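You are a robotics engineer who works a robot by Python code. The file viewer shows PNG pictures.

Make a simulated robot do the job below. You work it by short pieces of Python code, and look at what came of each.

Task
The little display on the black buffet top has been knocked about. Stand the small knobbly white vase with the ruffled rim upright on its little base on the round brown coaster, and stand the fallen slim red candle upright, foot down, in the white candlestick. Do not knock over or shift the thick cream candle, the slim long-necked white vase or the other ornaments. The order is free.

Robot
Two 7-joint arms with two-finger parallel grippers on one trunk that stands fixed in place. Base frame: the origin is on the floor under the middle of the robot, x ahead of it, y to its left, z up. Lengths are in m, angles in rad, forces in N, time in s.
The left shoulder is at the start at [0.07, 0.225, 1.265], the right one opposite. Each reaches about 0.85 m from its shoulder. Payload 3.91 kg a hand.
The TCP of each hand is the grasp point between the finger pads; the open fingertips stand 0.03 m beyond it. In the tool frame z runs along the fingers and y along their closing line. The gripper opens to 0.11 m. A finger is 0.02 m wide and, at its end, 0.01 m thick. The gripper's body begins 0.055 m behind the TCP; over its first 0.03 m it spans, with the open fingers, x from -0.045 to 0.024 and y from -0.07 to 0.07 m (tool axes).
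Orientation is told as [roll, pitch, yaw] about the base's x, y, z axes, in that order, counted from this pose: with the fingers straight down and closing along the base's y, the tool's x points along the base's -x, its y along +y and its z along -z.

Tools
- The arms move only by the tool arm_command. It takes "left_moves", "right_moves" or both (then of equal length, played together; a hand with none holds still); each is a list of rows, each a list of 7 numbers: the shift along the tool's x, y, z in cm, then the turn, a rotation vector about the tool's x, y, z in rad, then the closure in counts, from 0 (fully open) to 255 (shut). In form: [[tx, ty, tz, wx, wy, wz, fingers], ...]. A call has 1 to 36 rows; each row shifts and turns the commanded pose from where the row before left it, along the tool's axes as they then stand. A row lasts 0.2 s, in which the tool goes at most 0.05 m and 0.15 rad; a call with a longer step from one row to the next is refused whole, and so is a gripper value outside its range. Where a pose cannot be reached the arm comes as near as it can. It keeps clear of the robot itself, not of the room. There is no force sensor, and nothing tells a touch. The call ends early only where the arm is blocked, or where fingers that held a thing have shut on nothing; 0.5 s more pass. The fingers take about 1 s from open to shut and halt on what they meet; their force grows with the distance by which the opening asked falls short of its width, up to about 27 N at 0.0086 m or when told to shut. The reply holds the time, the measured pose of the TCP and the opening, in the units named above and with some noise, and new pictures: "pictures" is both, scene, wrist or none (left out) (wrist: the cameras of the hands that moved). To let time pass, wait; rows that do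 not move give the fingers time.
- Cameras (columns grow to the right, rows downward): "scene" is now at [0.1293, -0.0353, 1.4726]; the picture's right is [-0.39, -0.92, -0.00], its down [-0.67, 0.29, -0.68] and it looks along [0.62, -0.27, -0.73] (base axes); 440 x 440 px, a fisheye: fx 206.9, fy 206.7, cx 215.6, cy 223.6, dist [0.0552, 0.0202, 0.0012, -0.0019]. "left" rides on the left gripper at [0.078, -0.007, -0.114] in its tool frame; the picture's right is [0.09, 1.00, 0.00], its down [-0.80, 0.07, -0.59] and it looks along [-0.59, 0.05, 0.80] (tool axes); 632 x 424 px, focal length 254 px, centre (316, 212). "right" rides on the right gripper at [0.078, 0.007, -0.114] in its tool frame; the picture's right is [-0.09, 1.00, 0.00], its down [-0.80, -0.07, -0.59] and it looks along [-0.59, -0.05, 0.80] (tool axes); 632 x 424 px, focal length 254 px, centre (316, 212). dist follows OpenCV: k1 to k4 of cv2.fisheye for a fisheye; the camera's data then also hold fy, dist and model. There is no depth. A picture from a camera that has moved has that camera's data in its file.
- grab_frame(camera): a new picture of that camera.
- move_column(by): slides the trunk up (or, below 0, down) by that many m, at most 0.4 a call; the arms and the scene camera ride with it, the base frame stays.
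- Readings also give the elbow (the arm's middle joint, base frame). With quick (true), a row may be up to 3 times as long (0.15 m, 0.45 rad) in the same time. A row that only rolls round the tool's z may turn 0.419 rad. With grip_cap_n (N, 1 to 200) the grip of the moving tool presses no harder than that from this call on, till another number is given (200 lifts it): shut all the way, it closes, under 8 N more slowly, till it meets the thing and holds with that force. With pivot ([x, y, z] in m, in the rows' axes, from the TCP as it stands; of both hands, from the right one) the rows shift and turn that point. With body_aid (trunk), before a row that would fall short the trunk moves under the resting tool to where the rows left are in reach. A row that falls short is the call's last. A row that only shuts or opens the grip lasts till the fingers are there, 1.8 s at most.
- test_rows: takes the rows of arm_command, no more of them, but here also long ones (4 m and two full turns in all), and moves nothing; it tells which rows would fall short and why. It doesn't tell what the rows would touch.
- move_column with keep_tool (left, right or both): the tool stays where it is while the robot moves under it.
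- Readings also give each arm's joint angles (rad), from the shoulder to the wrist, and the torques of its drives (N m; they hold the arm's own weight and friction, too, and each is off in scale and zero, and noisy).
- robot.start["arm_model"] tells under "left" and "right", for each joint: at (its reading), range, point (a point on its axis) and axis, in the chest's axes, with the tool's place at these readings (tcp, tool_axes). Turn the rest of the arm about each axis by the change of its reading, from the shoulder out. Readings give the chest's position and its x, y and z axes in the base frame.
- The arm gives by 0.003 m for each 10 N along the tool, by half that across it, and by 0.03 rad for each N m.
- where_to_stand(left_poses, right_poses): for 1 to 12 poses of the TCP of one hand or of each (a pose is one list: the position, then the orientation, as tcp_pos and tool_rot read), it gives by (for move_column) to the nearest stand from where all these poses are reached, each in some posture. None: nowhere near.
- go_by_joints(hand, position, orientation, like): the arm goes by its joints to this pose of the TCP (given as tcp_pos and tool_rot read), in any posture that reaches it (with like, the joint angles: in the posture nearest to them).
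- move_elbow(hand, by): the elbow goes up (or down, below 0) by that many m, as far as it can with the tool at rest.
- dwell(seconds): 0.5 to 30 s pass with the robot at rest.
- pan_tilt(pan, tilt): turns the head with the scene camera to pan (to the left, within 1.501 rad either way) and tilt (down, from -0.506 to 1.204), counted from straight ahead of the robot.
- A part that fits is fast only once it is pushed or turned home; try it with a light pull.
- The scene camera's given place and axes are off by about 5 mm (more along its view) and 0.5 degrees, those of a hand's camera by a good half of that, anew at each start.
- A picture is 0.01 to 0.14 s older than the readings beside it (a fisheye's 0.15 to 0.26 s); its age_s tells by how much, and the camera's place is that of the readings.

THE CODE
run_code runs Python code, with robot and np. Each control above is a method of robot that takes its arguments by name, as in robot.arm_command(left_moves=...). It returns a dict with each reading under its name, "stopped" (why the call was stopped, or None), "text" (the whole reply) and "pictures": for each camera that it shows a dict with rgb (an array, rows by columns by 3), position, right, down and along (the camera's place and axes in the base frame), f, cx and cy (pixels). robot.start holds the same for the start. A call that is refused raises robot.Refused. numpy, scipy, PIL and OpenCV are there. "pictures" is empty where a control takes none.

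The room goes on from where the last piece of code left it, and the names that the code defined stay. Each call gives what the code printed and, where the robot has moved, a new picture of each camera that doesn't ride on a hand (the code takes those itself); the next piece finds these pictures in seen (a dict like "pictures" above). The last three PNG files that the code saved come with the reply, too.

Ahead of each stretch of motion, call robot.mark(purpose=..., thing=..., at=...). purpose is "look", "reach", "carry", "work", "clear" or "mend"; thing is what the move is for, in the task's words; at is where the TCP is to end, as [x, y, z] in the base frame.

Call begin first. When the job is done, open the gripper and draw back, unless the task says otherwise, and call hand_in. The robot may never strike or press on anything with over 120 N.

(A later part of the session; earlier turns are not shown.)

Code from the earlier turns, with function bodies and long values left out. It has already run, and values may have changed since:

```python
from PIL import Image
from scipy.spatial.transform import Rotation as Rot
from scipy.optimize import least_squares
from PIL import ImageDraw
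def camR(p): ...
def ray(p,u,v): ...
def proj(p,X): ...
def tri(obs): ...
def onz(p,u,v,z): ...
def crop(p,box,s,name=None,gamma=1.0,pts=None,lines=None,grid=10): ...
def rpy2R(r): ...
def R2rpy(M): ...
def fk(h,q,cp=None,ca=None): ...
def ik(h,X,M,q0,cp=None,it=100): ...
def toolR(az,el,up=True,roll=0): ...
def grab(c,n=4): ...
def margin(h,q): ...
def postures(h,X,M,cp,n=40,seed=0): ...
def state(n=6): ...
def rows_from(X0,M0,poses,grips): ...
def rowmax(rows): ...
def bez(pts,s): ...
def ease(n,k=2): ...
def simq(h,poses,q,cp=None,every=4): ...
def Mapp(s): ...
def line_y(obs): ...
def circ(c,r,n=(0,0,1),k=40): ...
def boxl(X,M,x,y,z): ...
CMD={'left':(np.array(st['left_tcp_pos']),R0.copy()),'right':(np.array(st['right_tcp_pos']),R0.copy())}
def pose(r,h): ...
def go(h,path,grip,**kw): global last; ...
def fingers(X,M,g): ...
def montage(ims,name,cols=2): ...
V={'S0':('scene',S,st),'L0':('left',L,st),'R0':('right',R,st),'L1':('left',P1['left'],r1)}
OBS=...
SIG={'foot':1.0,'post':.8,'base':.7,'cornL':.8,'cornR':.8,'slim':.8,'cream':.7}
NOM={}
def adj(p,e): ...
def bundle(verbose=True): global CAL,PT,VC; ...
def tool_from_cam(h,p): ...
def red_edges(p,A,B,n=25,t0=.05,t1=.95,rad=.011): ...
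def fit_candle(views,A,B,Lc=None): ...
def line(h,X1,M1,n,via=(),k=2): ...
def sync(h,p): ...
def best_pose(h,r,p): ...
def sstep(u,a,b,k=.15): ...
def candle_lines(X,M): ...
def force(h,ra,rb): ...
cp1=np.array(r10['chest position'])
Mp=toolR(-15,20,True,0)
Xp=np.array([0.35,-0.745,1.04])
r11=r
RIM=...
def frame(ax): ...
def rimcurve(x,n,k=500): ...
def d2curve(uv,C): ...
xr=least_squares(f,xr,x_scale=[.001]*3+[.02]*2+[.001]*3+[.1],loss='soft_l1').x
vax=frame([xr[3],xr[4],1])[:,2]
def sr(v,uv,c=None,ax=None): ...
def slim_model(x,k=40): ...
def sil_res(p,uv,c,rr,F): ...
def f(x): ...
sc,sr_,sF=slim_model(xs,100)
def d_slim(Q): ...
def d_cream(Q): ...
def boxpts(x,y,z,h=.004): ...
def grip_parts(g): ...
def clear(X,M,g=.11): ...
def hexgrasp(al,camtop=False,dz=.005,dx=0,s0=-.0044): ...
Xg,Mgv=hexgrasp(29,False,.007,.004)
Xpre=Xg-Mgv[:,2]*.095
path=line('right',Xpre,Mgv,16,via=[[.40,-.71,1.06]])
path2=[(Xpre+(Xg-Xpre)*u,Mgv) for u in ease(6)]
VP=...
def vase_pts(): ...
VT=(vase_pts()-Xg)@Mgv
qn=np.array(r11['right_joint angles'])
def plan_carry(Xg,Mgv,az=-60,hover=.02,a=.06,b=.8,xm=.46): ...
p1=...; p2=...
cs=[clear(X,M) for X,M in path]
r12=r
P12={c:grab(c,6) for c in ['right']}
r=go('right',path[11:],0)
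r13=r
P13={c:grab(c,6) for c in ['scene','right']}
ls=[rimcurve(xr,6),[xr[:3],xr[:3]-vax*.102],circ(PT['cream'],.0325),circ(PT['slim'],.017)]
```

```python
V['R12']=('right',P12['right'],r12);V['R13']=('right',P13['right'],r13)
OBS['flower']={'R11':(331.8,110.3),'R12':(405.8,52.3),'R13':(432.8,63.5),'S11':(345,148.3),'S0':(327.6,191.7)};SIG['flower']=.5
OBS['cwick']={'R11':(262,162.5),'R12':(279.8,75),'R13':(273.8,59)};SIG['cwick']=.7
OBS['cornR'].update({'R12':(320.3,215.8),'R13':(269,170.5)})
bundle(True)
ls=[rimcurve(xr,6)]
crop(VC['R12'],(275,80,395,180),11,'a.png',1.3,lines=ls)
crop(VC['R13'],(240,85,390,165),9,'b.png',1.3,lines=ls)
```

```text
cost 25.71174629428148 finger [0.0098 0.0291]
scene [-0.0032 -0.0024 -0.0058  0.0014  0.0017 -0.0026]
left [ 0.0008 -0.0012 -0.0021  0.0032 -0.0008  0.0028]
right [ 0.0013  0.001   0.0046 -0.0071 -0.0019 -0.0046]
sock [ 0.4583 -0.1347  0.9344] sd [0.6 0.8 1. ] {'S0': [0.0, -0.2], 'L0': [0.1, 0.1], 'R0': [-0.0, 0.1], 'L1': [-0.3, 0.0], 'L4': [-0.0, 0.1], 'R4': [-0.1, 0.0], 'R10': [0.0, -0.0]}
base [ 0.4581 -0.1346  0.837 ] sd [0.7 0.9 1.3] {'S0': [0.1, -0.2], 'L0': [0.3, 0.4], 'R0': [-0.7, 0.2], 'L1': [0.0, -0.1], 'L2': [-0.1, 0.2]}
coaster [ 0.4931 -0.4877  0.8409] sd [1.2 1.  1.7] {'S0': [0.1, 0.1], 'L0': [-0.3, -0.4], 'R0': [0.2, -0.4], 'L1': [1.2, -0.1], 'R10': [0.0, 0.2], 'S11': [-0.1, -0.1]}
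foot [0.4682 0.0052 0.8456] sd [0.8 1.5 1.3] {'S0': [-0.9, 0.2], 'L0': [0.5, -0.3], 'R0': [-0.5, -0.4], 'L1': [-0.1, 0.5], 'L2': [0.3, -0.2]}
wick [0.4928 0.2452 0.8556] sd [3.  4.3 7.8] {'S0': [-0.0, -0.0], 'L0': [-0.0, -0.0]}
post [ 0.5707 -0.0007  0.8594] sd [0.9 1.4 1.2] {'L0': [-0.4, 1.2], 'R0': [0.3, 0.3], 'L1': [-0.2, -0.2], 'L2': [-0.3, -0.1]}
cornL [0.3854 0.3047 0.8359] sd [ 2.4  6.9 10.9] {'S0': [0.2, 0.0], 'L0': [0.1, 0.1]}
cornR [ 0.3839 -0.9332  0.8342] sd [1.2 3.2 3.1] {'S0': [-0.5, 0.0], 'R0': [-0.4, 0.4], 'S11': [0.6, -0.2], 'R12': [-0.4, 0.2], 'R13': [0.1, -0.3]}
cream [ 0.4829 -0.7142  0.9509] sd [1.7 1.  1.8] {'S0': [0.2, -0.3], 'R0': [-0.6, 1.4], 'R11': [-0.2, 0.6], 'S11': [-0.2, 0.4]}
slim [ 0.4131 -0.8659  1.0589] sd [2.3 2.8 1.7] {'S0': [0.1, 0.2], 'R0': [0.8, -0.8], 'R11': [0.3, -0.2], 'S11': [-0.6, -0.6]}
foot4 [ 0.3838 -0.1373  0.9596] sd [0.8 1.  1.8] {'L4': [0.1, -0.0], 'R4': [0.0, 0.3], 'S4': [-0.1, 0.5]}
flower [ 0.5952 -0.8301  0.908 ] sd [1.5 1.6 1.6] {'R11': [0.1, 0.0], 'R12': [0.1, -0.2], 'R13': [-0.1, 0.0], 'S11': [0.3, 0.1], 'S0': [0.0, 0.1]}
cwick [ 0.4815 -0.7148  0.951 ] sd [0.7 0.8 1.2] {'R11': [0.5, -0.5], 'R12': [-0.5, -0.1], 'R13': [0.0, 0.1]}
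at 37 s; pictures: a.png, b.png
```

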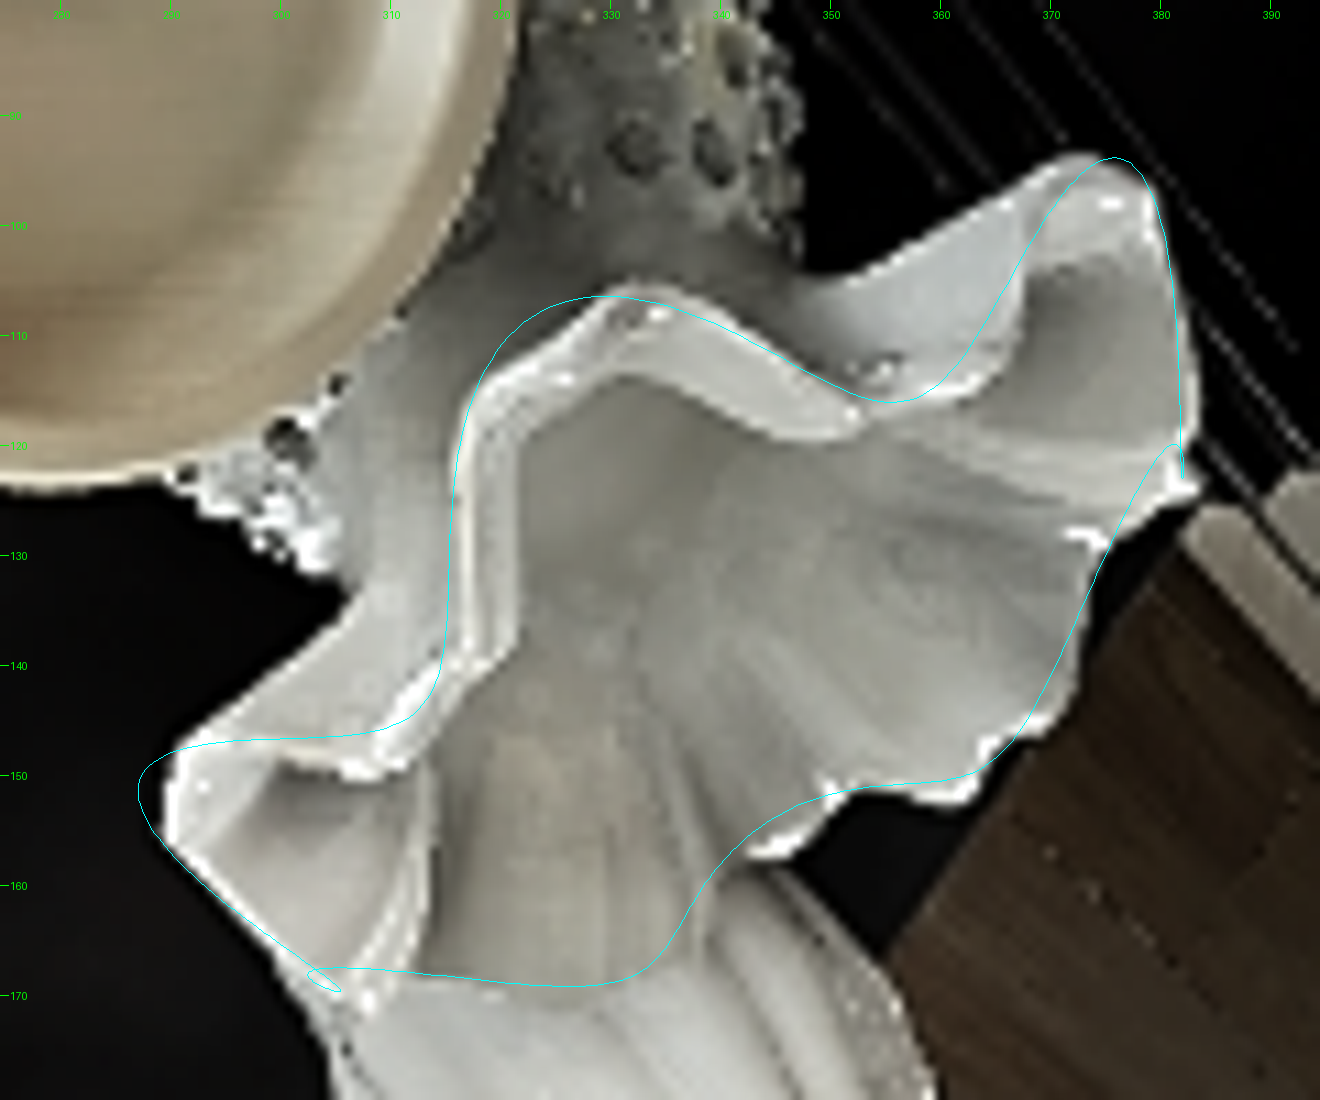

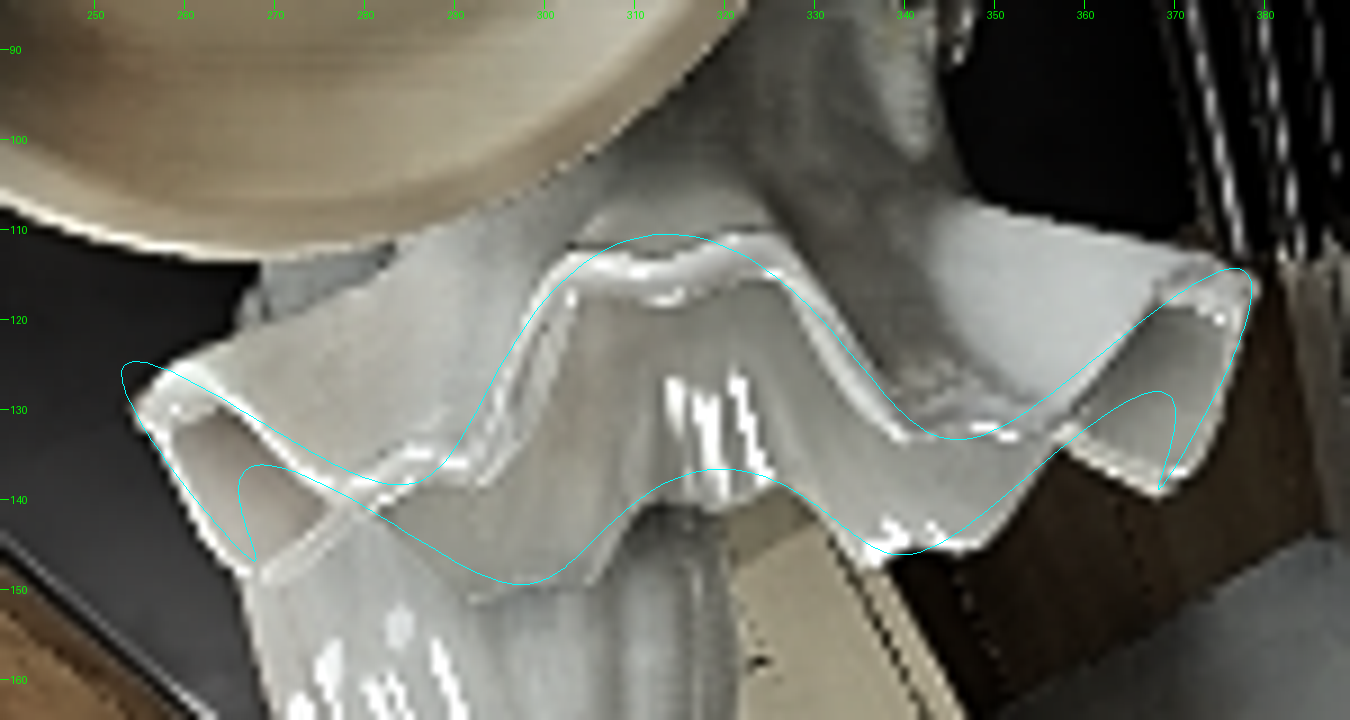

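```python
RIM['R12']=[(292,147.5),(290,155),(295,161),(301,167),(307,171),(299,147.5),(307,148),(312,144),(316.5,138),(316.5,126),(318,116),(324,111.5),(331,106),(337,107.5),(345,112.5),(352,116),(360,114.5),(365,110),(367,101),(372,94),(378,96.5),(381,107),(383,117),(383,124),(375,129),(372.5,140),(369,146),(362,152),(351,151),(345,157),(339,163),(335,169),(320,170)]
RIM['R13']=[(254.5,131),(260,125.5),(267,131),(275,138),(285,135),(292,135),(296,124),(302,113),(311,114),(323,111.5),(330,121),(339,132),(349,132),(357,132),(363,124),(369,116),(374,114),(379,117),(377,125),(373,135),(368,139),(351,142),(346,145),(336,147),(328,139),(319,141),(311,141),(305,149),(292,151),(268,149),(261,142)]
def rimcurve(x,n,k=500):
    x=np.r_[x,np.zeros(15-len(x))]
    F=frame([x[3],x[4],1]); t=np.linspace(0,2*np.pi,k); ph=n*t+x[8]; c=np.cos(ph); rr=x[5]+x[6]*c+x[9]*np.cos(3*ph)+x[11]*np.cos(2*ph)+x[13]*np.sin(3*ph)
    return x[:3]+np.c_[rr*np.cos(t),rr*np.sin(t),x[7]*c+x[10]*np.cos(3*ph)+x[12]*np.cos(2*ph)+x[14]*np.sin(3*ph)]@F.T
f=lambda x:np.concatenate([d2curve(RIM[v],proj(VC[v],rimcurve(x,6,300))) for v in RIM])
o=least_squares(f,np.r_[xr[:9],[1e-4]*6],x_scale=[.001]*3+[.02]*2+[.001]*3+[.1]+[.001]*6,loss='soft_l1'); xr=o.x; vax=frame([xr[3],xr[4],1])[:,2]; print(xr,vax,np.sqrt((o.fun**2).mean()))
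def d_cream(Q):
    Q=np.atleast_2d(Q); a=np.hypot(Q[:,0]-.4828,Q[:,1]+.7143)-.033; b=Q[:,2]-.951
    return np.where((a>0)&(b>0),np.hypot(a,b),np.maximum(a,b))
Xg,Mgv=hexgrasp(29,False,.007,.0035); print(Xg,Mgv,clear(Xg,Mgv))
RT=(rimcurve(xr,6,720)-Xg)@Mgv
im=Image.new('RGB',(1200,600),'white');d=ImageDraw.Draw(im)
d.line([(300+5000*q[2],300+5000*q[0]) for q in RT],fill='blue'); d.rectangle([300-5000*.045,250,450,350],outline='red')
d.line([(900+5000*q[2],300+5000*q[1]) for q in RT],fill='blue')
for q in RT[(abs(RT[:,0])<.01)]: d.ellipse([898+5000*q[2],298+5000*q[1],902+5000*q[2],302+5000*q[1]],fill='red')
im.save('c.png')
X13,M13=best_pose('right',r13,P13['right']); off=X13-CMD['right'][0]; print('off',off)
r=go('right',line('right',Xg-Mgv[:,2]*.03-off*.5,Mgv,6),0); r14=r
P14={c:grab(c,6) for c in ['scene','right']}
X14,M14=best_pose('right',r14,P14['right']); print(X14-(Xg-Mgv[:,2]*.03))
crop(adj(P14['right'],CAL['right']),(160,40,480,260),4,'a.png',.9,lines=[rimcurve(xr,6)]+fingers(Xg,Mgv,.11),grid=20)
crop(P14['scene'],(310,90,440,200),9,'b.png',.5,grid=10)
```

```text
[ 0.4783 -0.8067  0.9295 -0.5135 -0.5231  0.0479 -0.0053  0.0064  1.8281
 -0.     -0.0019 -0.     -0.      0.0001  0.    ] [-0.4141 -0.4219  0.8065] 0.6599967966554803
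[ 0.4778 -0.8037  0.9334] [[ 0.4025  0.9064  0.1282]
 [ 0.7883 -0.272  -0.5519]
 [-0.4654  0.3231 -0.824 ]] {'fing': (35, 20, np.float64(0.546)), 'body': (12, 51, np.float64(0.544)), 'cam': (21, 144, np.float64(0.532)), 'wrist': (53, 87, np.float64(0.508))}
off [ 0.0004  0.0016 -0.0005]
rows (6, np.float64(1.63), np.float64(0.004))
t 38.7 stopped None tcp [ 0.4735 -0.7874  0.958 ] err mm [-0.3  0.6 -0.4] rot err [-0.001 -0.002 -0.005] gap 0.1096
q [-0.663, 2.45, -0.428, 0.92, -0.62, 0.646, -2.566] tau [13.95, 11.67, 0.77, -7.93, 0.09, -0.6, 0.0] elbow [0.2207, -0.4232, 1.1912] chest [0.0032, -0.0012, 1.0243]
[-0.0002  0.0004 -0.0009]
at 39 s; pictures: scene, c.png, a.png, b.png
```

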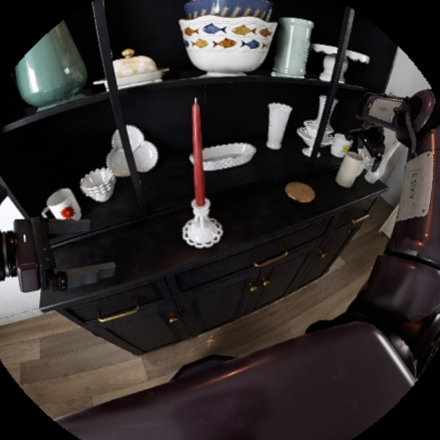

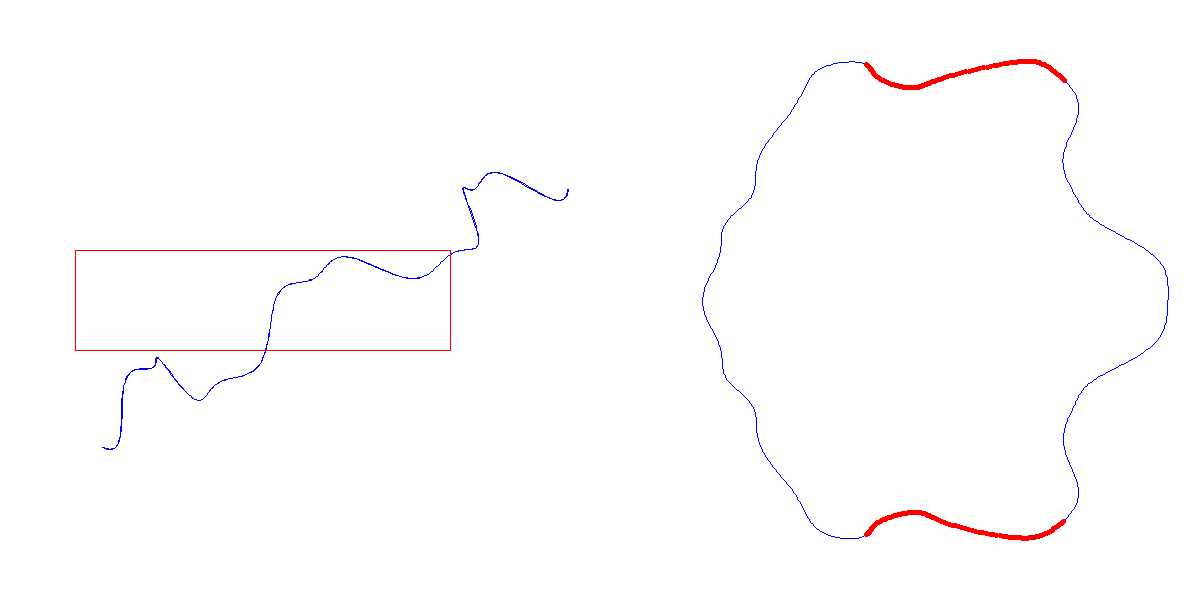

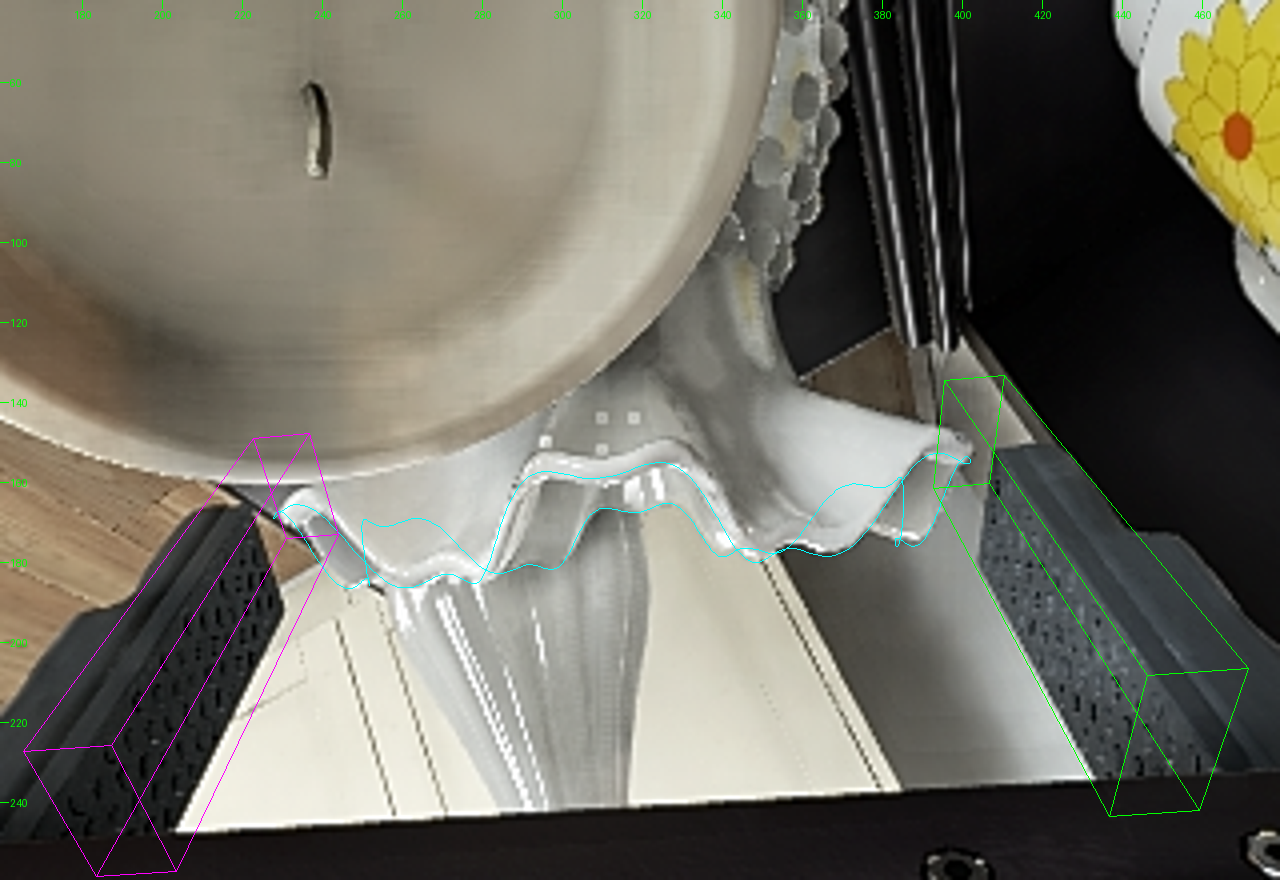

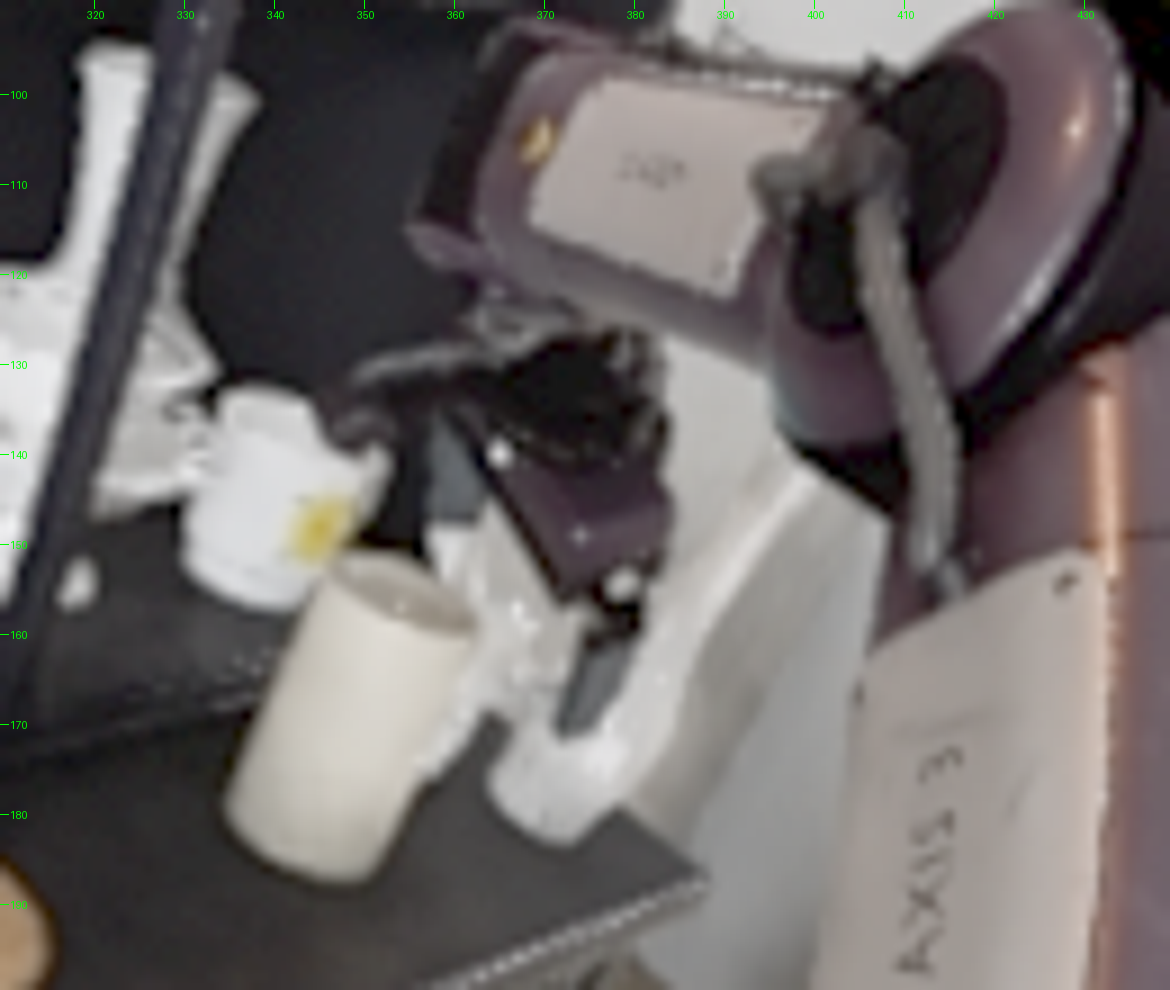

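```python
Xg,Mgv=hexgrasp(29,False,.0055,.003); print(clear(Xg,Mgv))
off=X14-CMD['right'][0]; print(off)
r=go('right',line('right',Xg-off*.7+Mgv[:,1]*.0005,Mgv,5),[0,0,0,8,17],grip_cap_n=18); r15=r
P15={c:grab(c,6) for c in ['scene','right']}
X15,M15=best_pose('right',r15,P15['right']); print(M15.T@(X15-Xg))
p=adj(P15['right'],CAL['right'])
crop(p,(160,100,480,260),4,'a.png',.8,grid=20)
crop(p,(160,100,480,260),4,'b.png',.8,lines=[rimcurve(xr,6)]+fingers(*tool_from_cam('right',P15['right']),r['right_finger_gap']),grid=20)
crop(P15['scene'],(310,90,440,200),9,'c.png',.5,grid=10)
```

```text
{'fing': (35, 19, np.float64(0.546)), 'body': (11, 50, np.float64(0.544)), 'cam': (20, 143, np.float64(0.533)), 'wrist': (52, 87, np.float64(0.508))}
[-0.      0.0012 -0.0011]
rows (5, np.float64(1.04), np.float64(0.0))
t 40.3 stopped None tcp [ 0.4787 -0.8046  0.9318] err mm [ 0.   0.6 -1.1] rot err [ 0.003  0.001 -0.003] gap 0.1041
q [-0.775, 2.405, -0.401, 0.82, -0.567, 0.665, -2.545] tau [13.97, 11.29, 0.47, -8.13, 0.04, -0.54, 0.0] elbow [0.2348, -0.4328, 1.1665] chest [0.0031, -0.0012, 1.0243]
[0.0004 0.0005 0.0004]
at 40 s; pictures: scene, a.png, b.png, c.png
```

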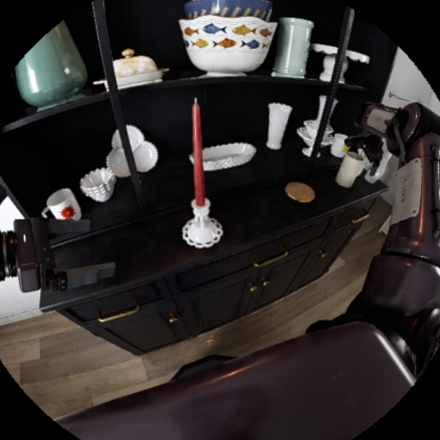

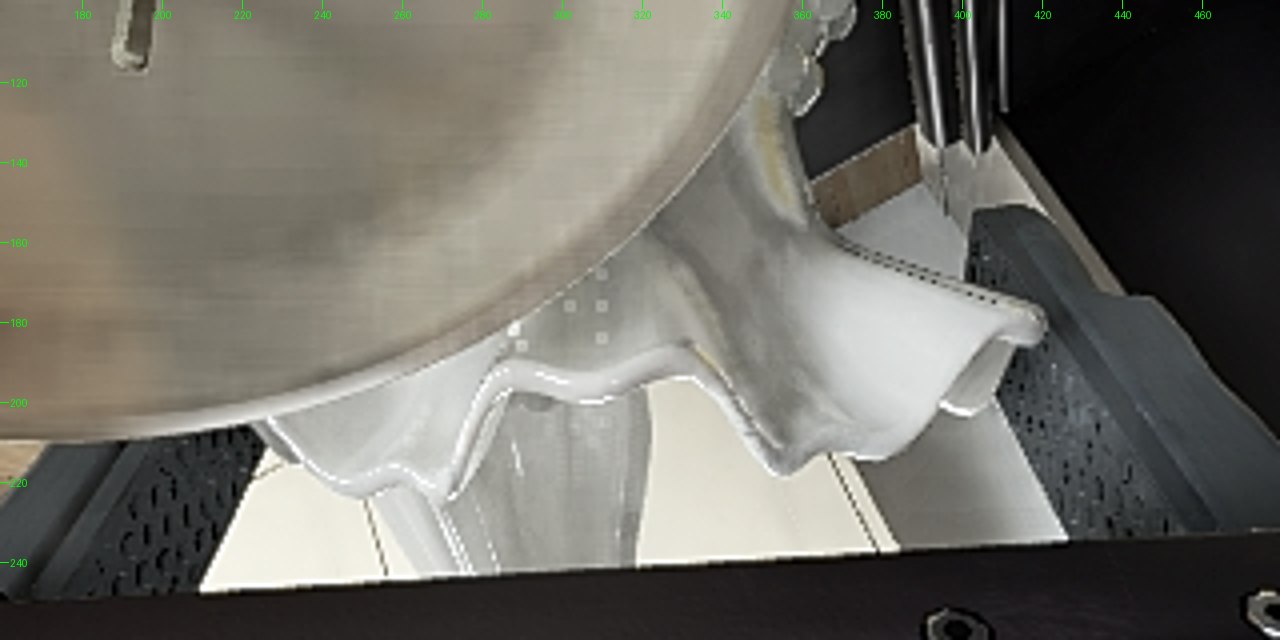

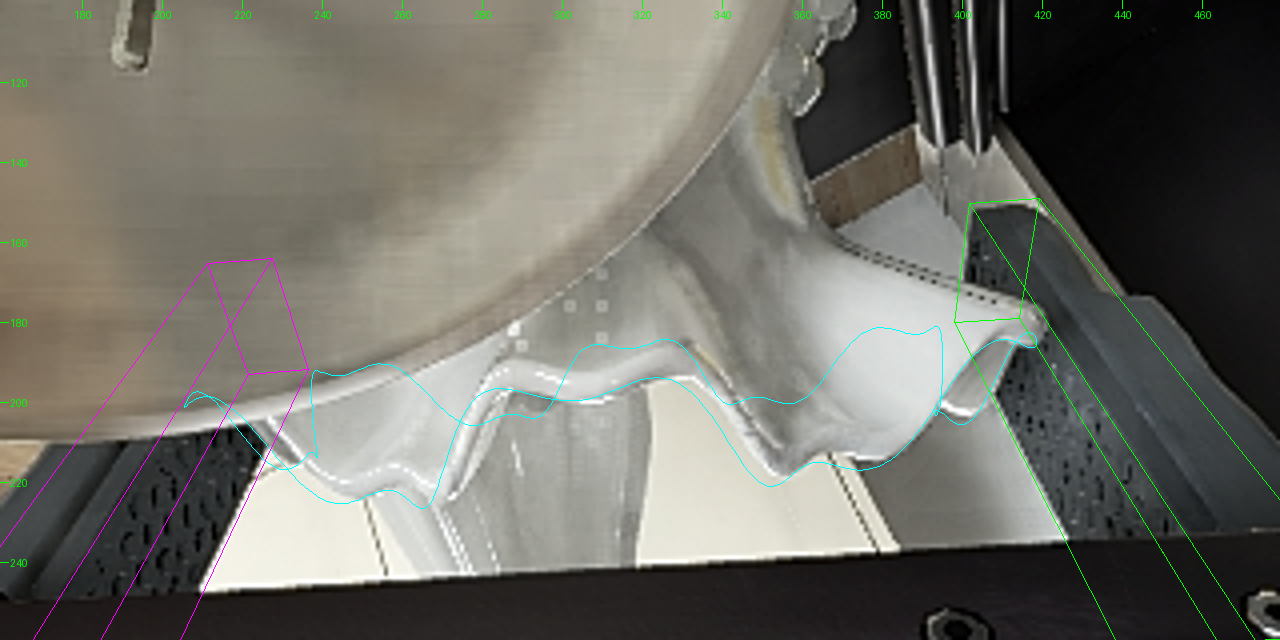

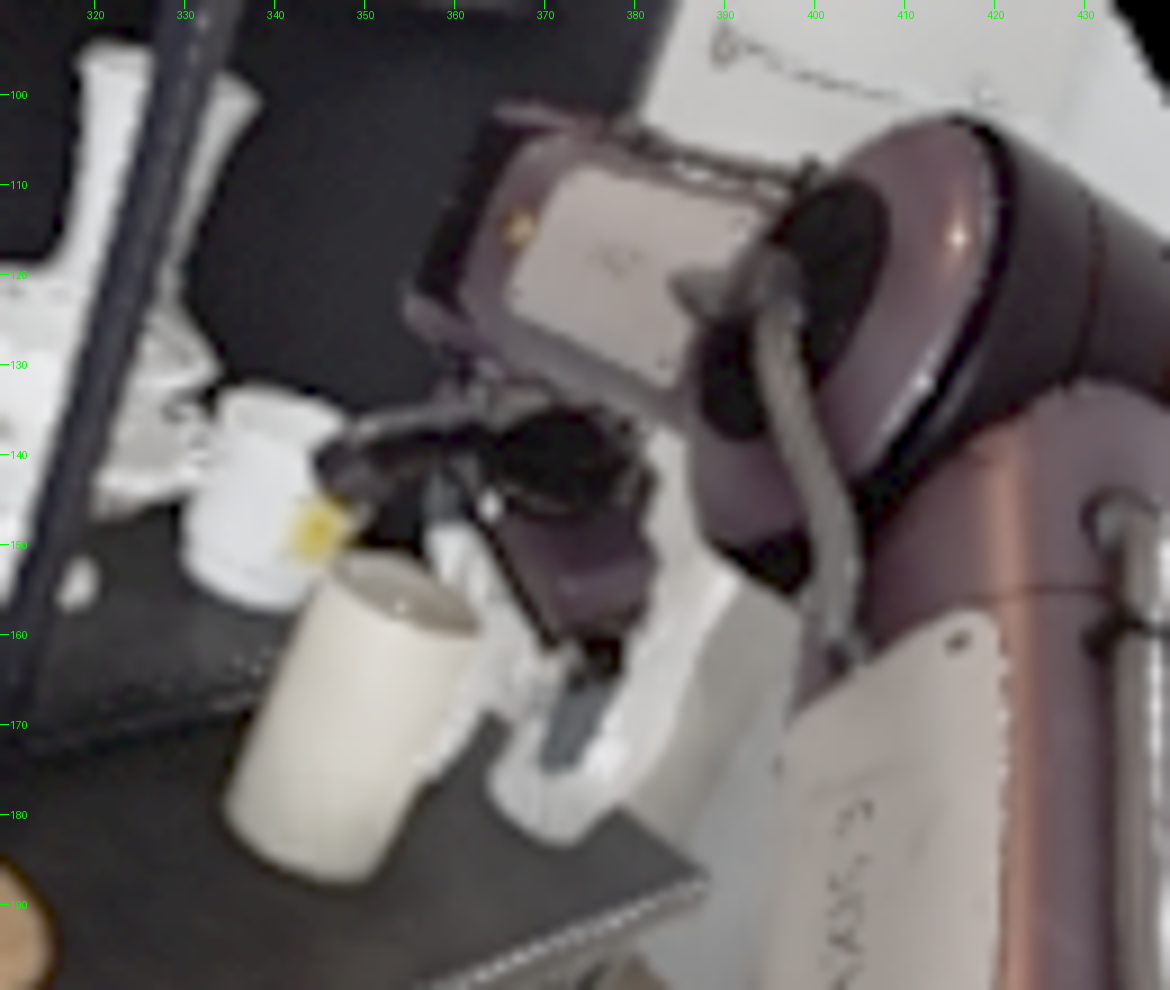

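```python
Xc=CMD['right'][0]+Mgv@[.0008,.001,0]
Xa=CMD['right'][0]
pp=[(Xa+(Xc-Xa)*u,Mgv) for u in [.5,.8,.9,1,1,1]]
r=go('right',pp,[17,25,33,41,50,255],grip_cap_n=18); r16=r
P16={c:grab(c,6) for c in ['scene','right']}
X16,M16=best_pose('right',r16,P16['right']); print(M16.T@(X16-Xg))
p=adj(P16['right'],CAL['right'])
montage([crop(q['right'],(140,0,480,260),3,None,.8,grid=20) for q in(P15,P16)],'a.png',1)
montage([crop(q['scene'],(330,125,410,195),9,None,.7,grid=10) for q in(P15,P16)],'b.png')
```

```text
rows (6, np.float64(0.06), np.float64(0.0))
t 43.5 stopped None tcp [ 0.4801 -0.805   0.9333] err mm [ 0.2 -0.2  0.5] rot err [-0.001 -0.004 -0.001] gap 0.0923
q [-0.778, 2.405, -0.4, 0.819, -0.562, 0.663, -2.541] tau [13.59, 9.82, -0.39, -7.56, -0.23, -0.56, -0.07] elbow [0.2324, -0.4325, 1.1672] chest [0.0033, -0.001, 1.0243]
[0.0011 0.0025 0.    ]
at 44 s; pictures: scene, a.png, b.png
```

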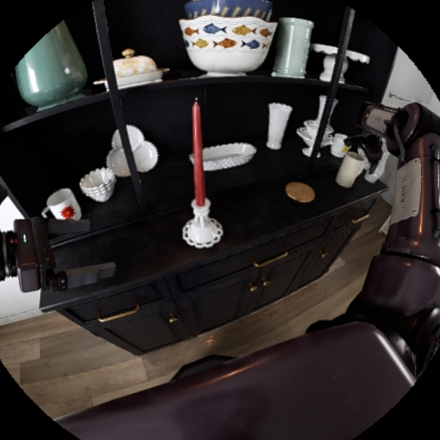

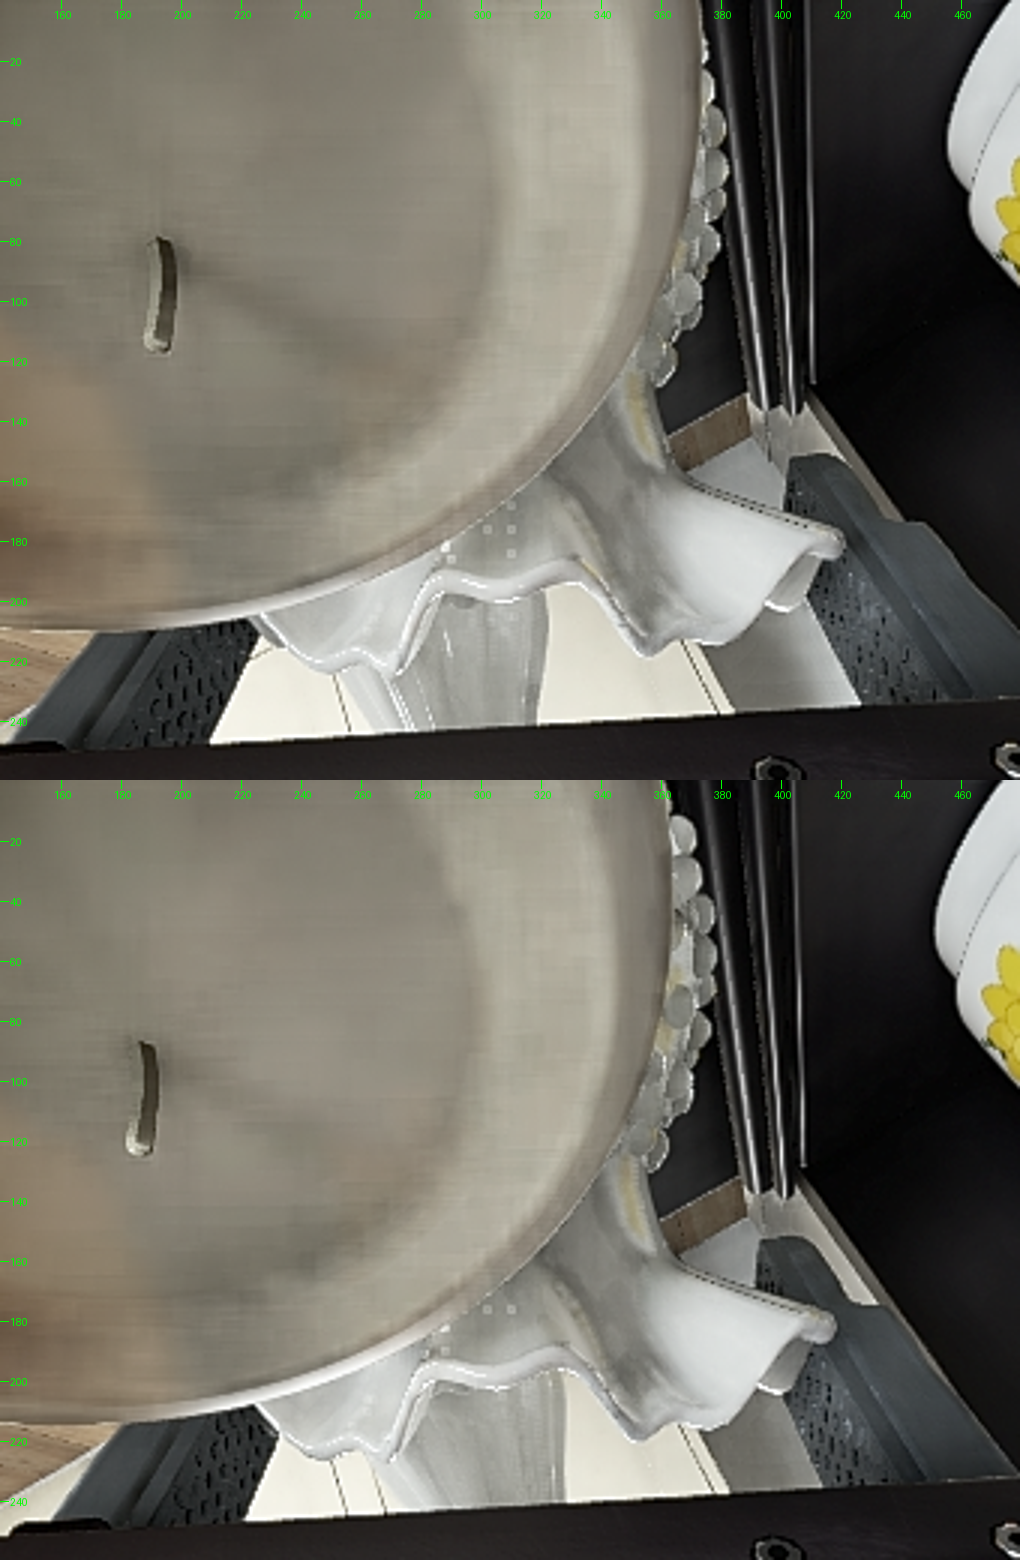

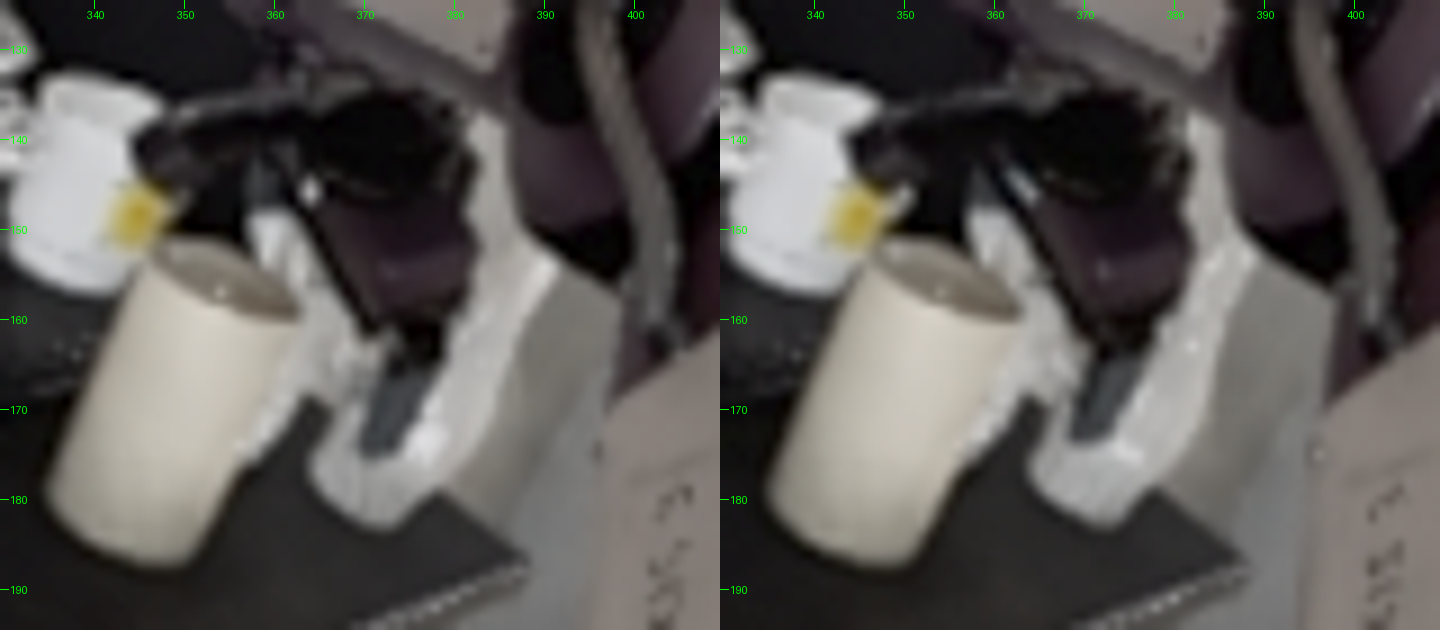

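```python
robot.mark(purpose='carry',thing='small knobbly white vase',at=[0.491,-0.485,0.945])
Xa=CMD['right'][0]
p1=[(bez([Xa,Xa+[.010,.001,.010],Xa+[.012,-.001,.045]],u),Mgv) for u in np.linspace(0,1,13)[1:]**1.3]
r=go('right',p1,255); r17=r
P17={c:grab(c,6) for c in ['scene','right']}
X17,M17=best_pose('right',r17,P17['right'])
crop(P17['right'],(140,0,480,260),4,'a.png',.8,grid=20)
montage([crop(q['scene'],(330,115,410,195),9,None,.7,grid=10) for q in(P16,P17)],'b.png')
```

```text
rows (12, np.float64(0.72), np.float64(0.0))
t 46.3 stopped None tcp [ 0.4937 -0.8051  0.9767] err mm [ 1.8  0.7 -1.1] rot err [ 0.002  0.003 -0.001] gap 0.0895
q [-0.833, 2.447, -0.438, 0.667, -0.555, 0.824, -2.539] tau [15.04, 11.32, -0.49, -9.3, 0.03, -0.78, 0.08] elbow [0.2492, -0.4227, 1.1623] chest [0.0041, -0.0011, 1.0233]
at 46 s; pictures: scene, a.png, b.png
```

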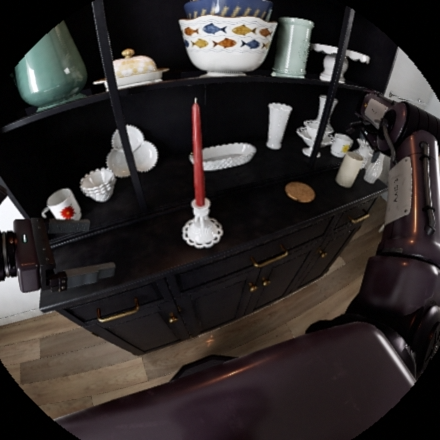

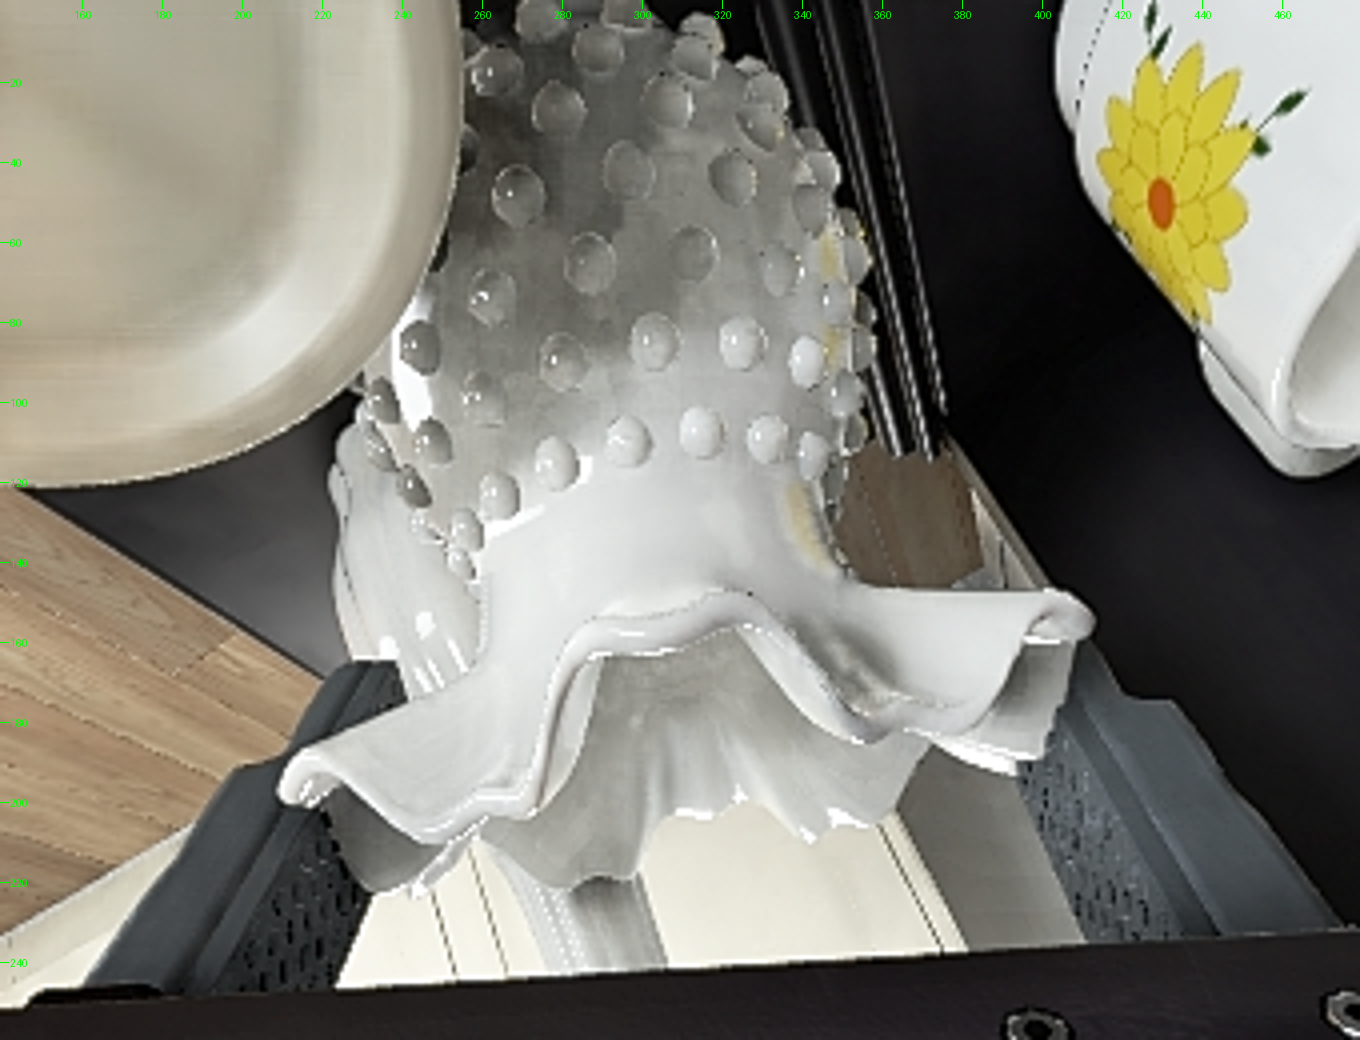

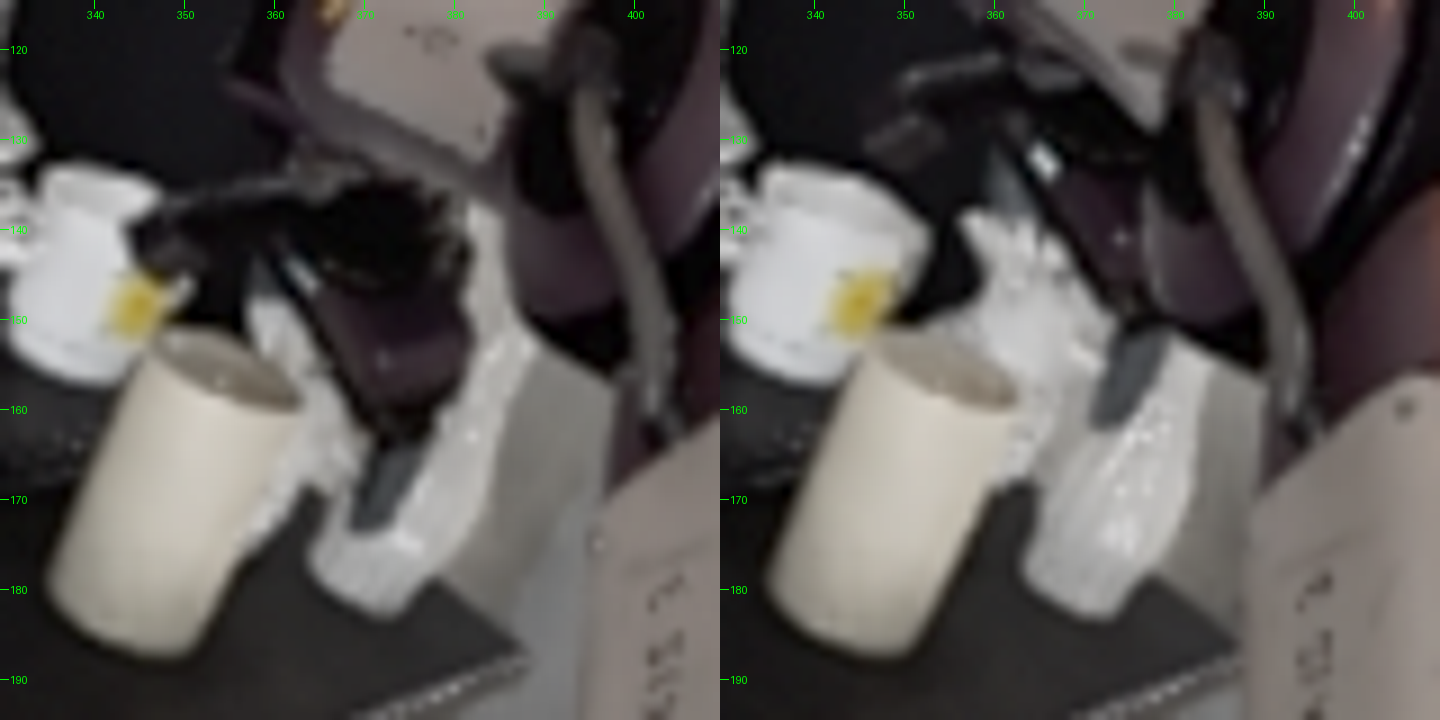

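```python
xr0=xr.copy(); F0=frame([xr[3],xr[4],1])
RL=(rimcurve(xr0,6,500)-xr0[:3])@F0   # rim in the vase's own axes
VL=(vase_pts()-xr0[:3])@F0
pnR=adj(NOM['right'],CAL['right'])
Xv,Mv=tool_from_cam('right',P16['right'])
cT0=Mv.T@(xr0[:3]-Xv)+[.001,.0015,0]; FT0=Mv.T@F0
def fit_inhand(uv,cT,FT):
    f=lambda x:np.r_[d2curve(uv,proj(pnR,cT+x[:3]+RL@(Rot.from_rotvec(x[3:]).as_matrix()@FT).T)),x[:3]/.02]
    bs=[least_squares(f,[0,0,0,0,a,0.001],x_scale=[.001]*3+[.02]*3,loss='soft_l1') for a in[-.4,-.2,0,.2,.4]]
    o=min(bs,key=lambda o:o.cost); print('fit',o.x,np.sqrt((o.fun**2).mean()))
    return cT+o.x[:3],Rot.from_rotvec(o.x[3:]).as_matrix()@FT
uv17=[(211,196),(218,189),(229,194),(240,204),(249,208),(258,200),(271,200),(277,185),(280,167),(287,158),(300,158),(312,154),(324,151),(334,160),(344,175),(354,183),(364,179),(380,178),(389,167),(396,153),(403,150),(411,155),(408,165),(402,182),(397,188),(393,191),(383,189),(368,190),(362,203),(351,204),(342,208),(333,201),(324,198),(314,203),(305,203),(298,217),(290,218),(277,220),(263,210),(250,216),(243,222),(233,221),(224,207)]
cT,FT=fit_inhand(uv17,cT0,FT0); print(cT,FT[:,2],'world axis',M17@FT[:,2],'was',FT0[:,2])
def contact_plot(cT,FT,name):
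    RT=cT+RL@FT.T
    im=Image.new('RGB',(1200,600),'white');d=ImageDraw.Draw(im)
    for q in RT: d.ellipse([299+5000*q[2],299+5000*q[0],301+5000*q[2],301+5000*q[0]],fill='blue' if q[1]>0 else 'green')
    d.rectangle([300-5000*.045,250,450,350],outline='red')
    d.line([(850+5000*q[2],300+5000*q[1]) for q in RT],fill='blue')
    on=RT[(abs(RT[:,0])<.01)&(RT[:,2]<.03)]
    for q in on: d.ellipse([848+5000*q[2],298+5000*q[1],852+5000*q[2],302+5000*q[1]],fill='red')
    print('extremes',on[on[:,1].argmax()],on[on[:,1].argmin()]); im.save(name)
contact_plot(cT,FT,'c.png')
pl=dict(pnR,rgb=P17['right']['rgb'])
crop(pl,(140,0,480,260),4,'a.png',.8,grid=20,lines=[cT+RL@FT.T]+[circ(cT+FT[:,2]*s,q,FT[:,2]) for s,q in VP[2:]])
P17b=grab('right',3); print('change',np.abs(P17b['rgb'].astype(int)-P17['right']['rgb'])[:230,200:420].mean())
W=X17+(cT+VL@FT.T)@M17.T
sl_up=np.array([.4542,-.8588,.835]); h=np.linspace(0,.222,100); sc=sl_up+np.outer(h,[0,0,1]); sF=np.eye(3)
print('cream',d_cream(W).min(),'slim',d_slim(W).min(),'zmin',W[:,2].min(),clear(X17,M17,.09))
crop(adj(P17['scene'],CAL['scene']),(330,115,410,195),10,'b.png',.7,lines=[circ(c,q) for c,q in zip(sc[::10],sr_[::10])]+[X17+(cT+RL@FT.T)@M17.T])
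```

```text
fit [-0.0001  0.0012  0.0049  0.0898 -0.249  -0.1045] 1.571673983035563
[-0.0028  0.0002  0.0078] [-0.7204  0.14   -0.6793] world axis [-0.2464 -0.2315  0.9411] was [-0.874   0.0034 -0.4859]
extremes [-0.0068  0.0463  0.0296] [ 0.0095 -0.0475 -0.0068]
change 1.445764163372859
cream 0.01726325378531733 slim 0.0075859938330460775 zmin 0.8690045294325998 {'fing': (39, 27, np.float64(0.552)), 'body': (43, 35, np.float64(0.559)), 'cam': (62, 126, np.float64(0.548)), 'wrist': (97, 76, np.float64(0.524))}
at 46 s; pictures: c.png, a.png, b.png
```

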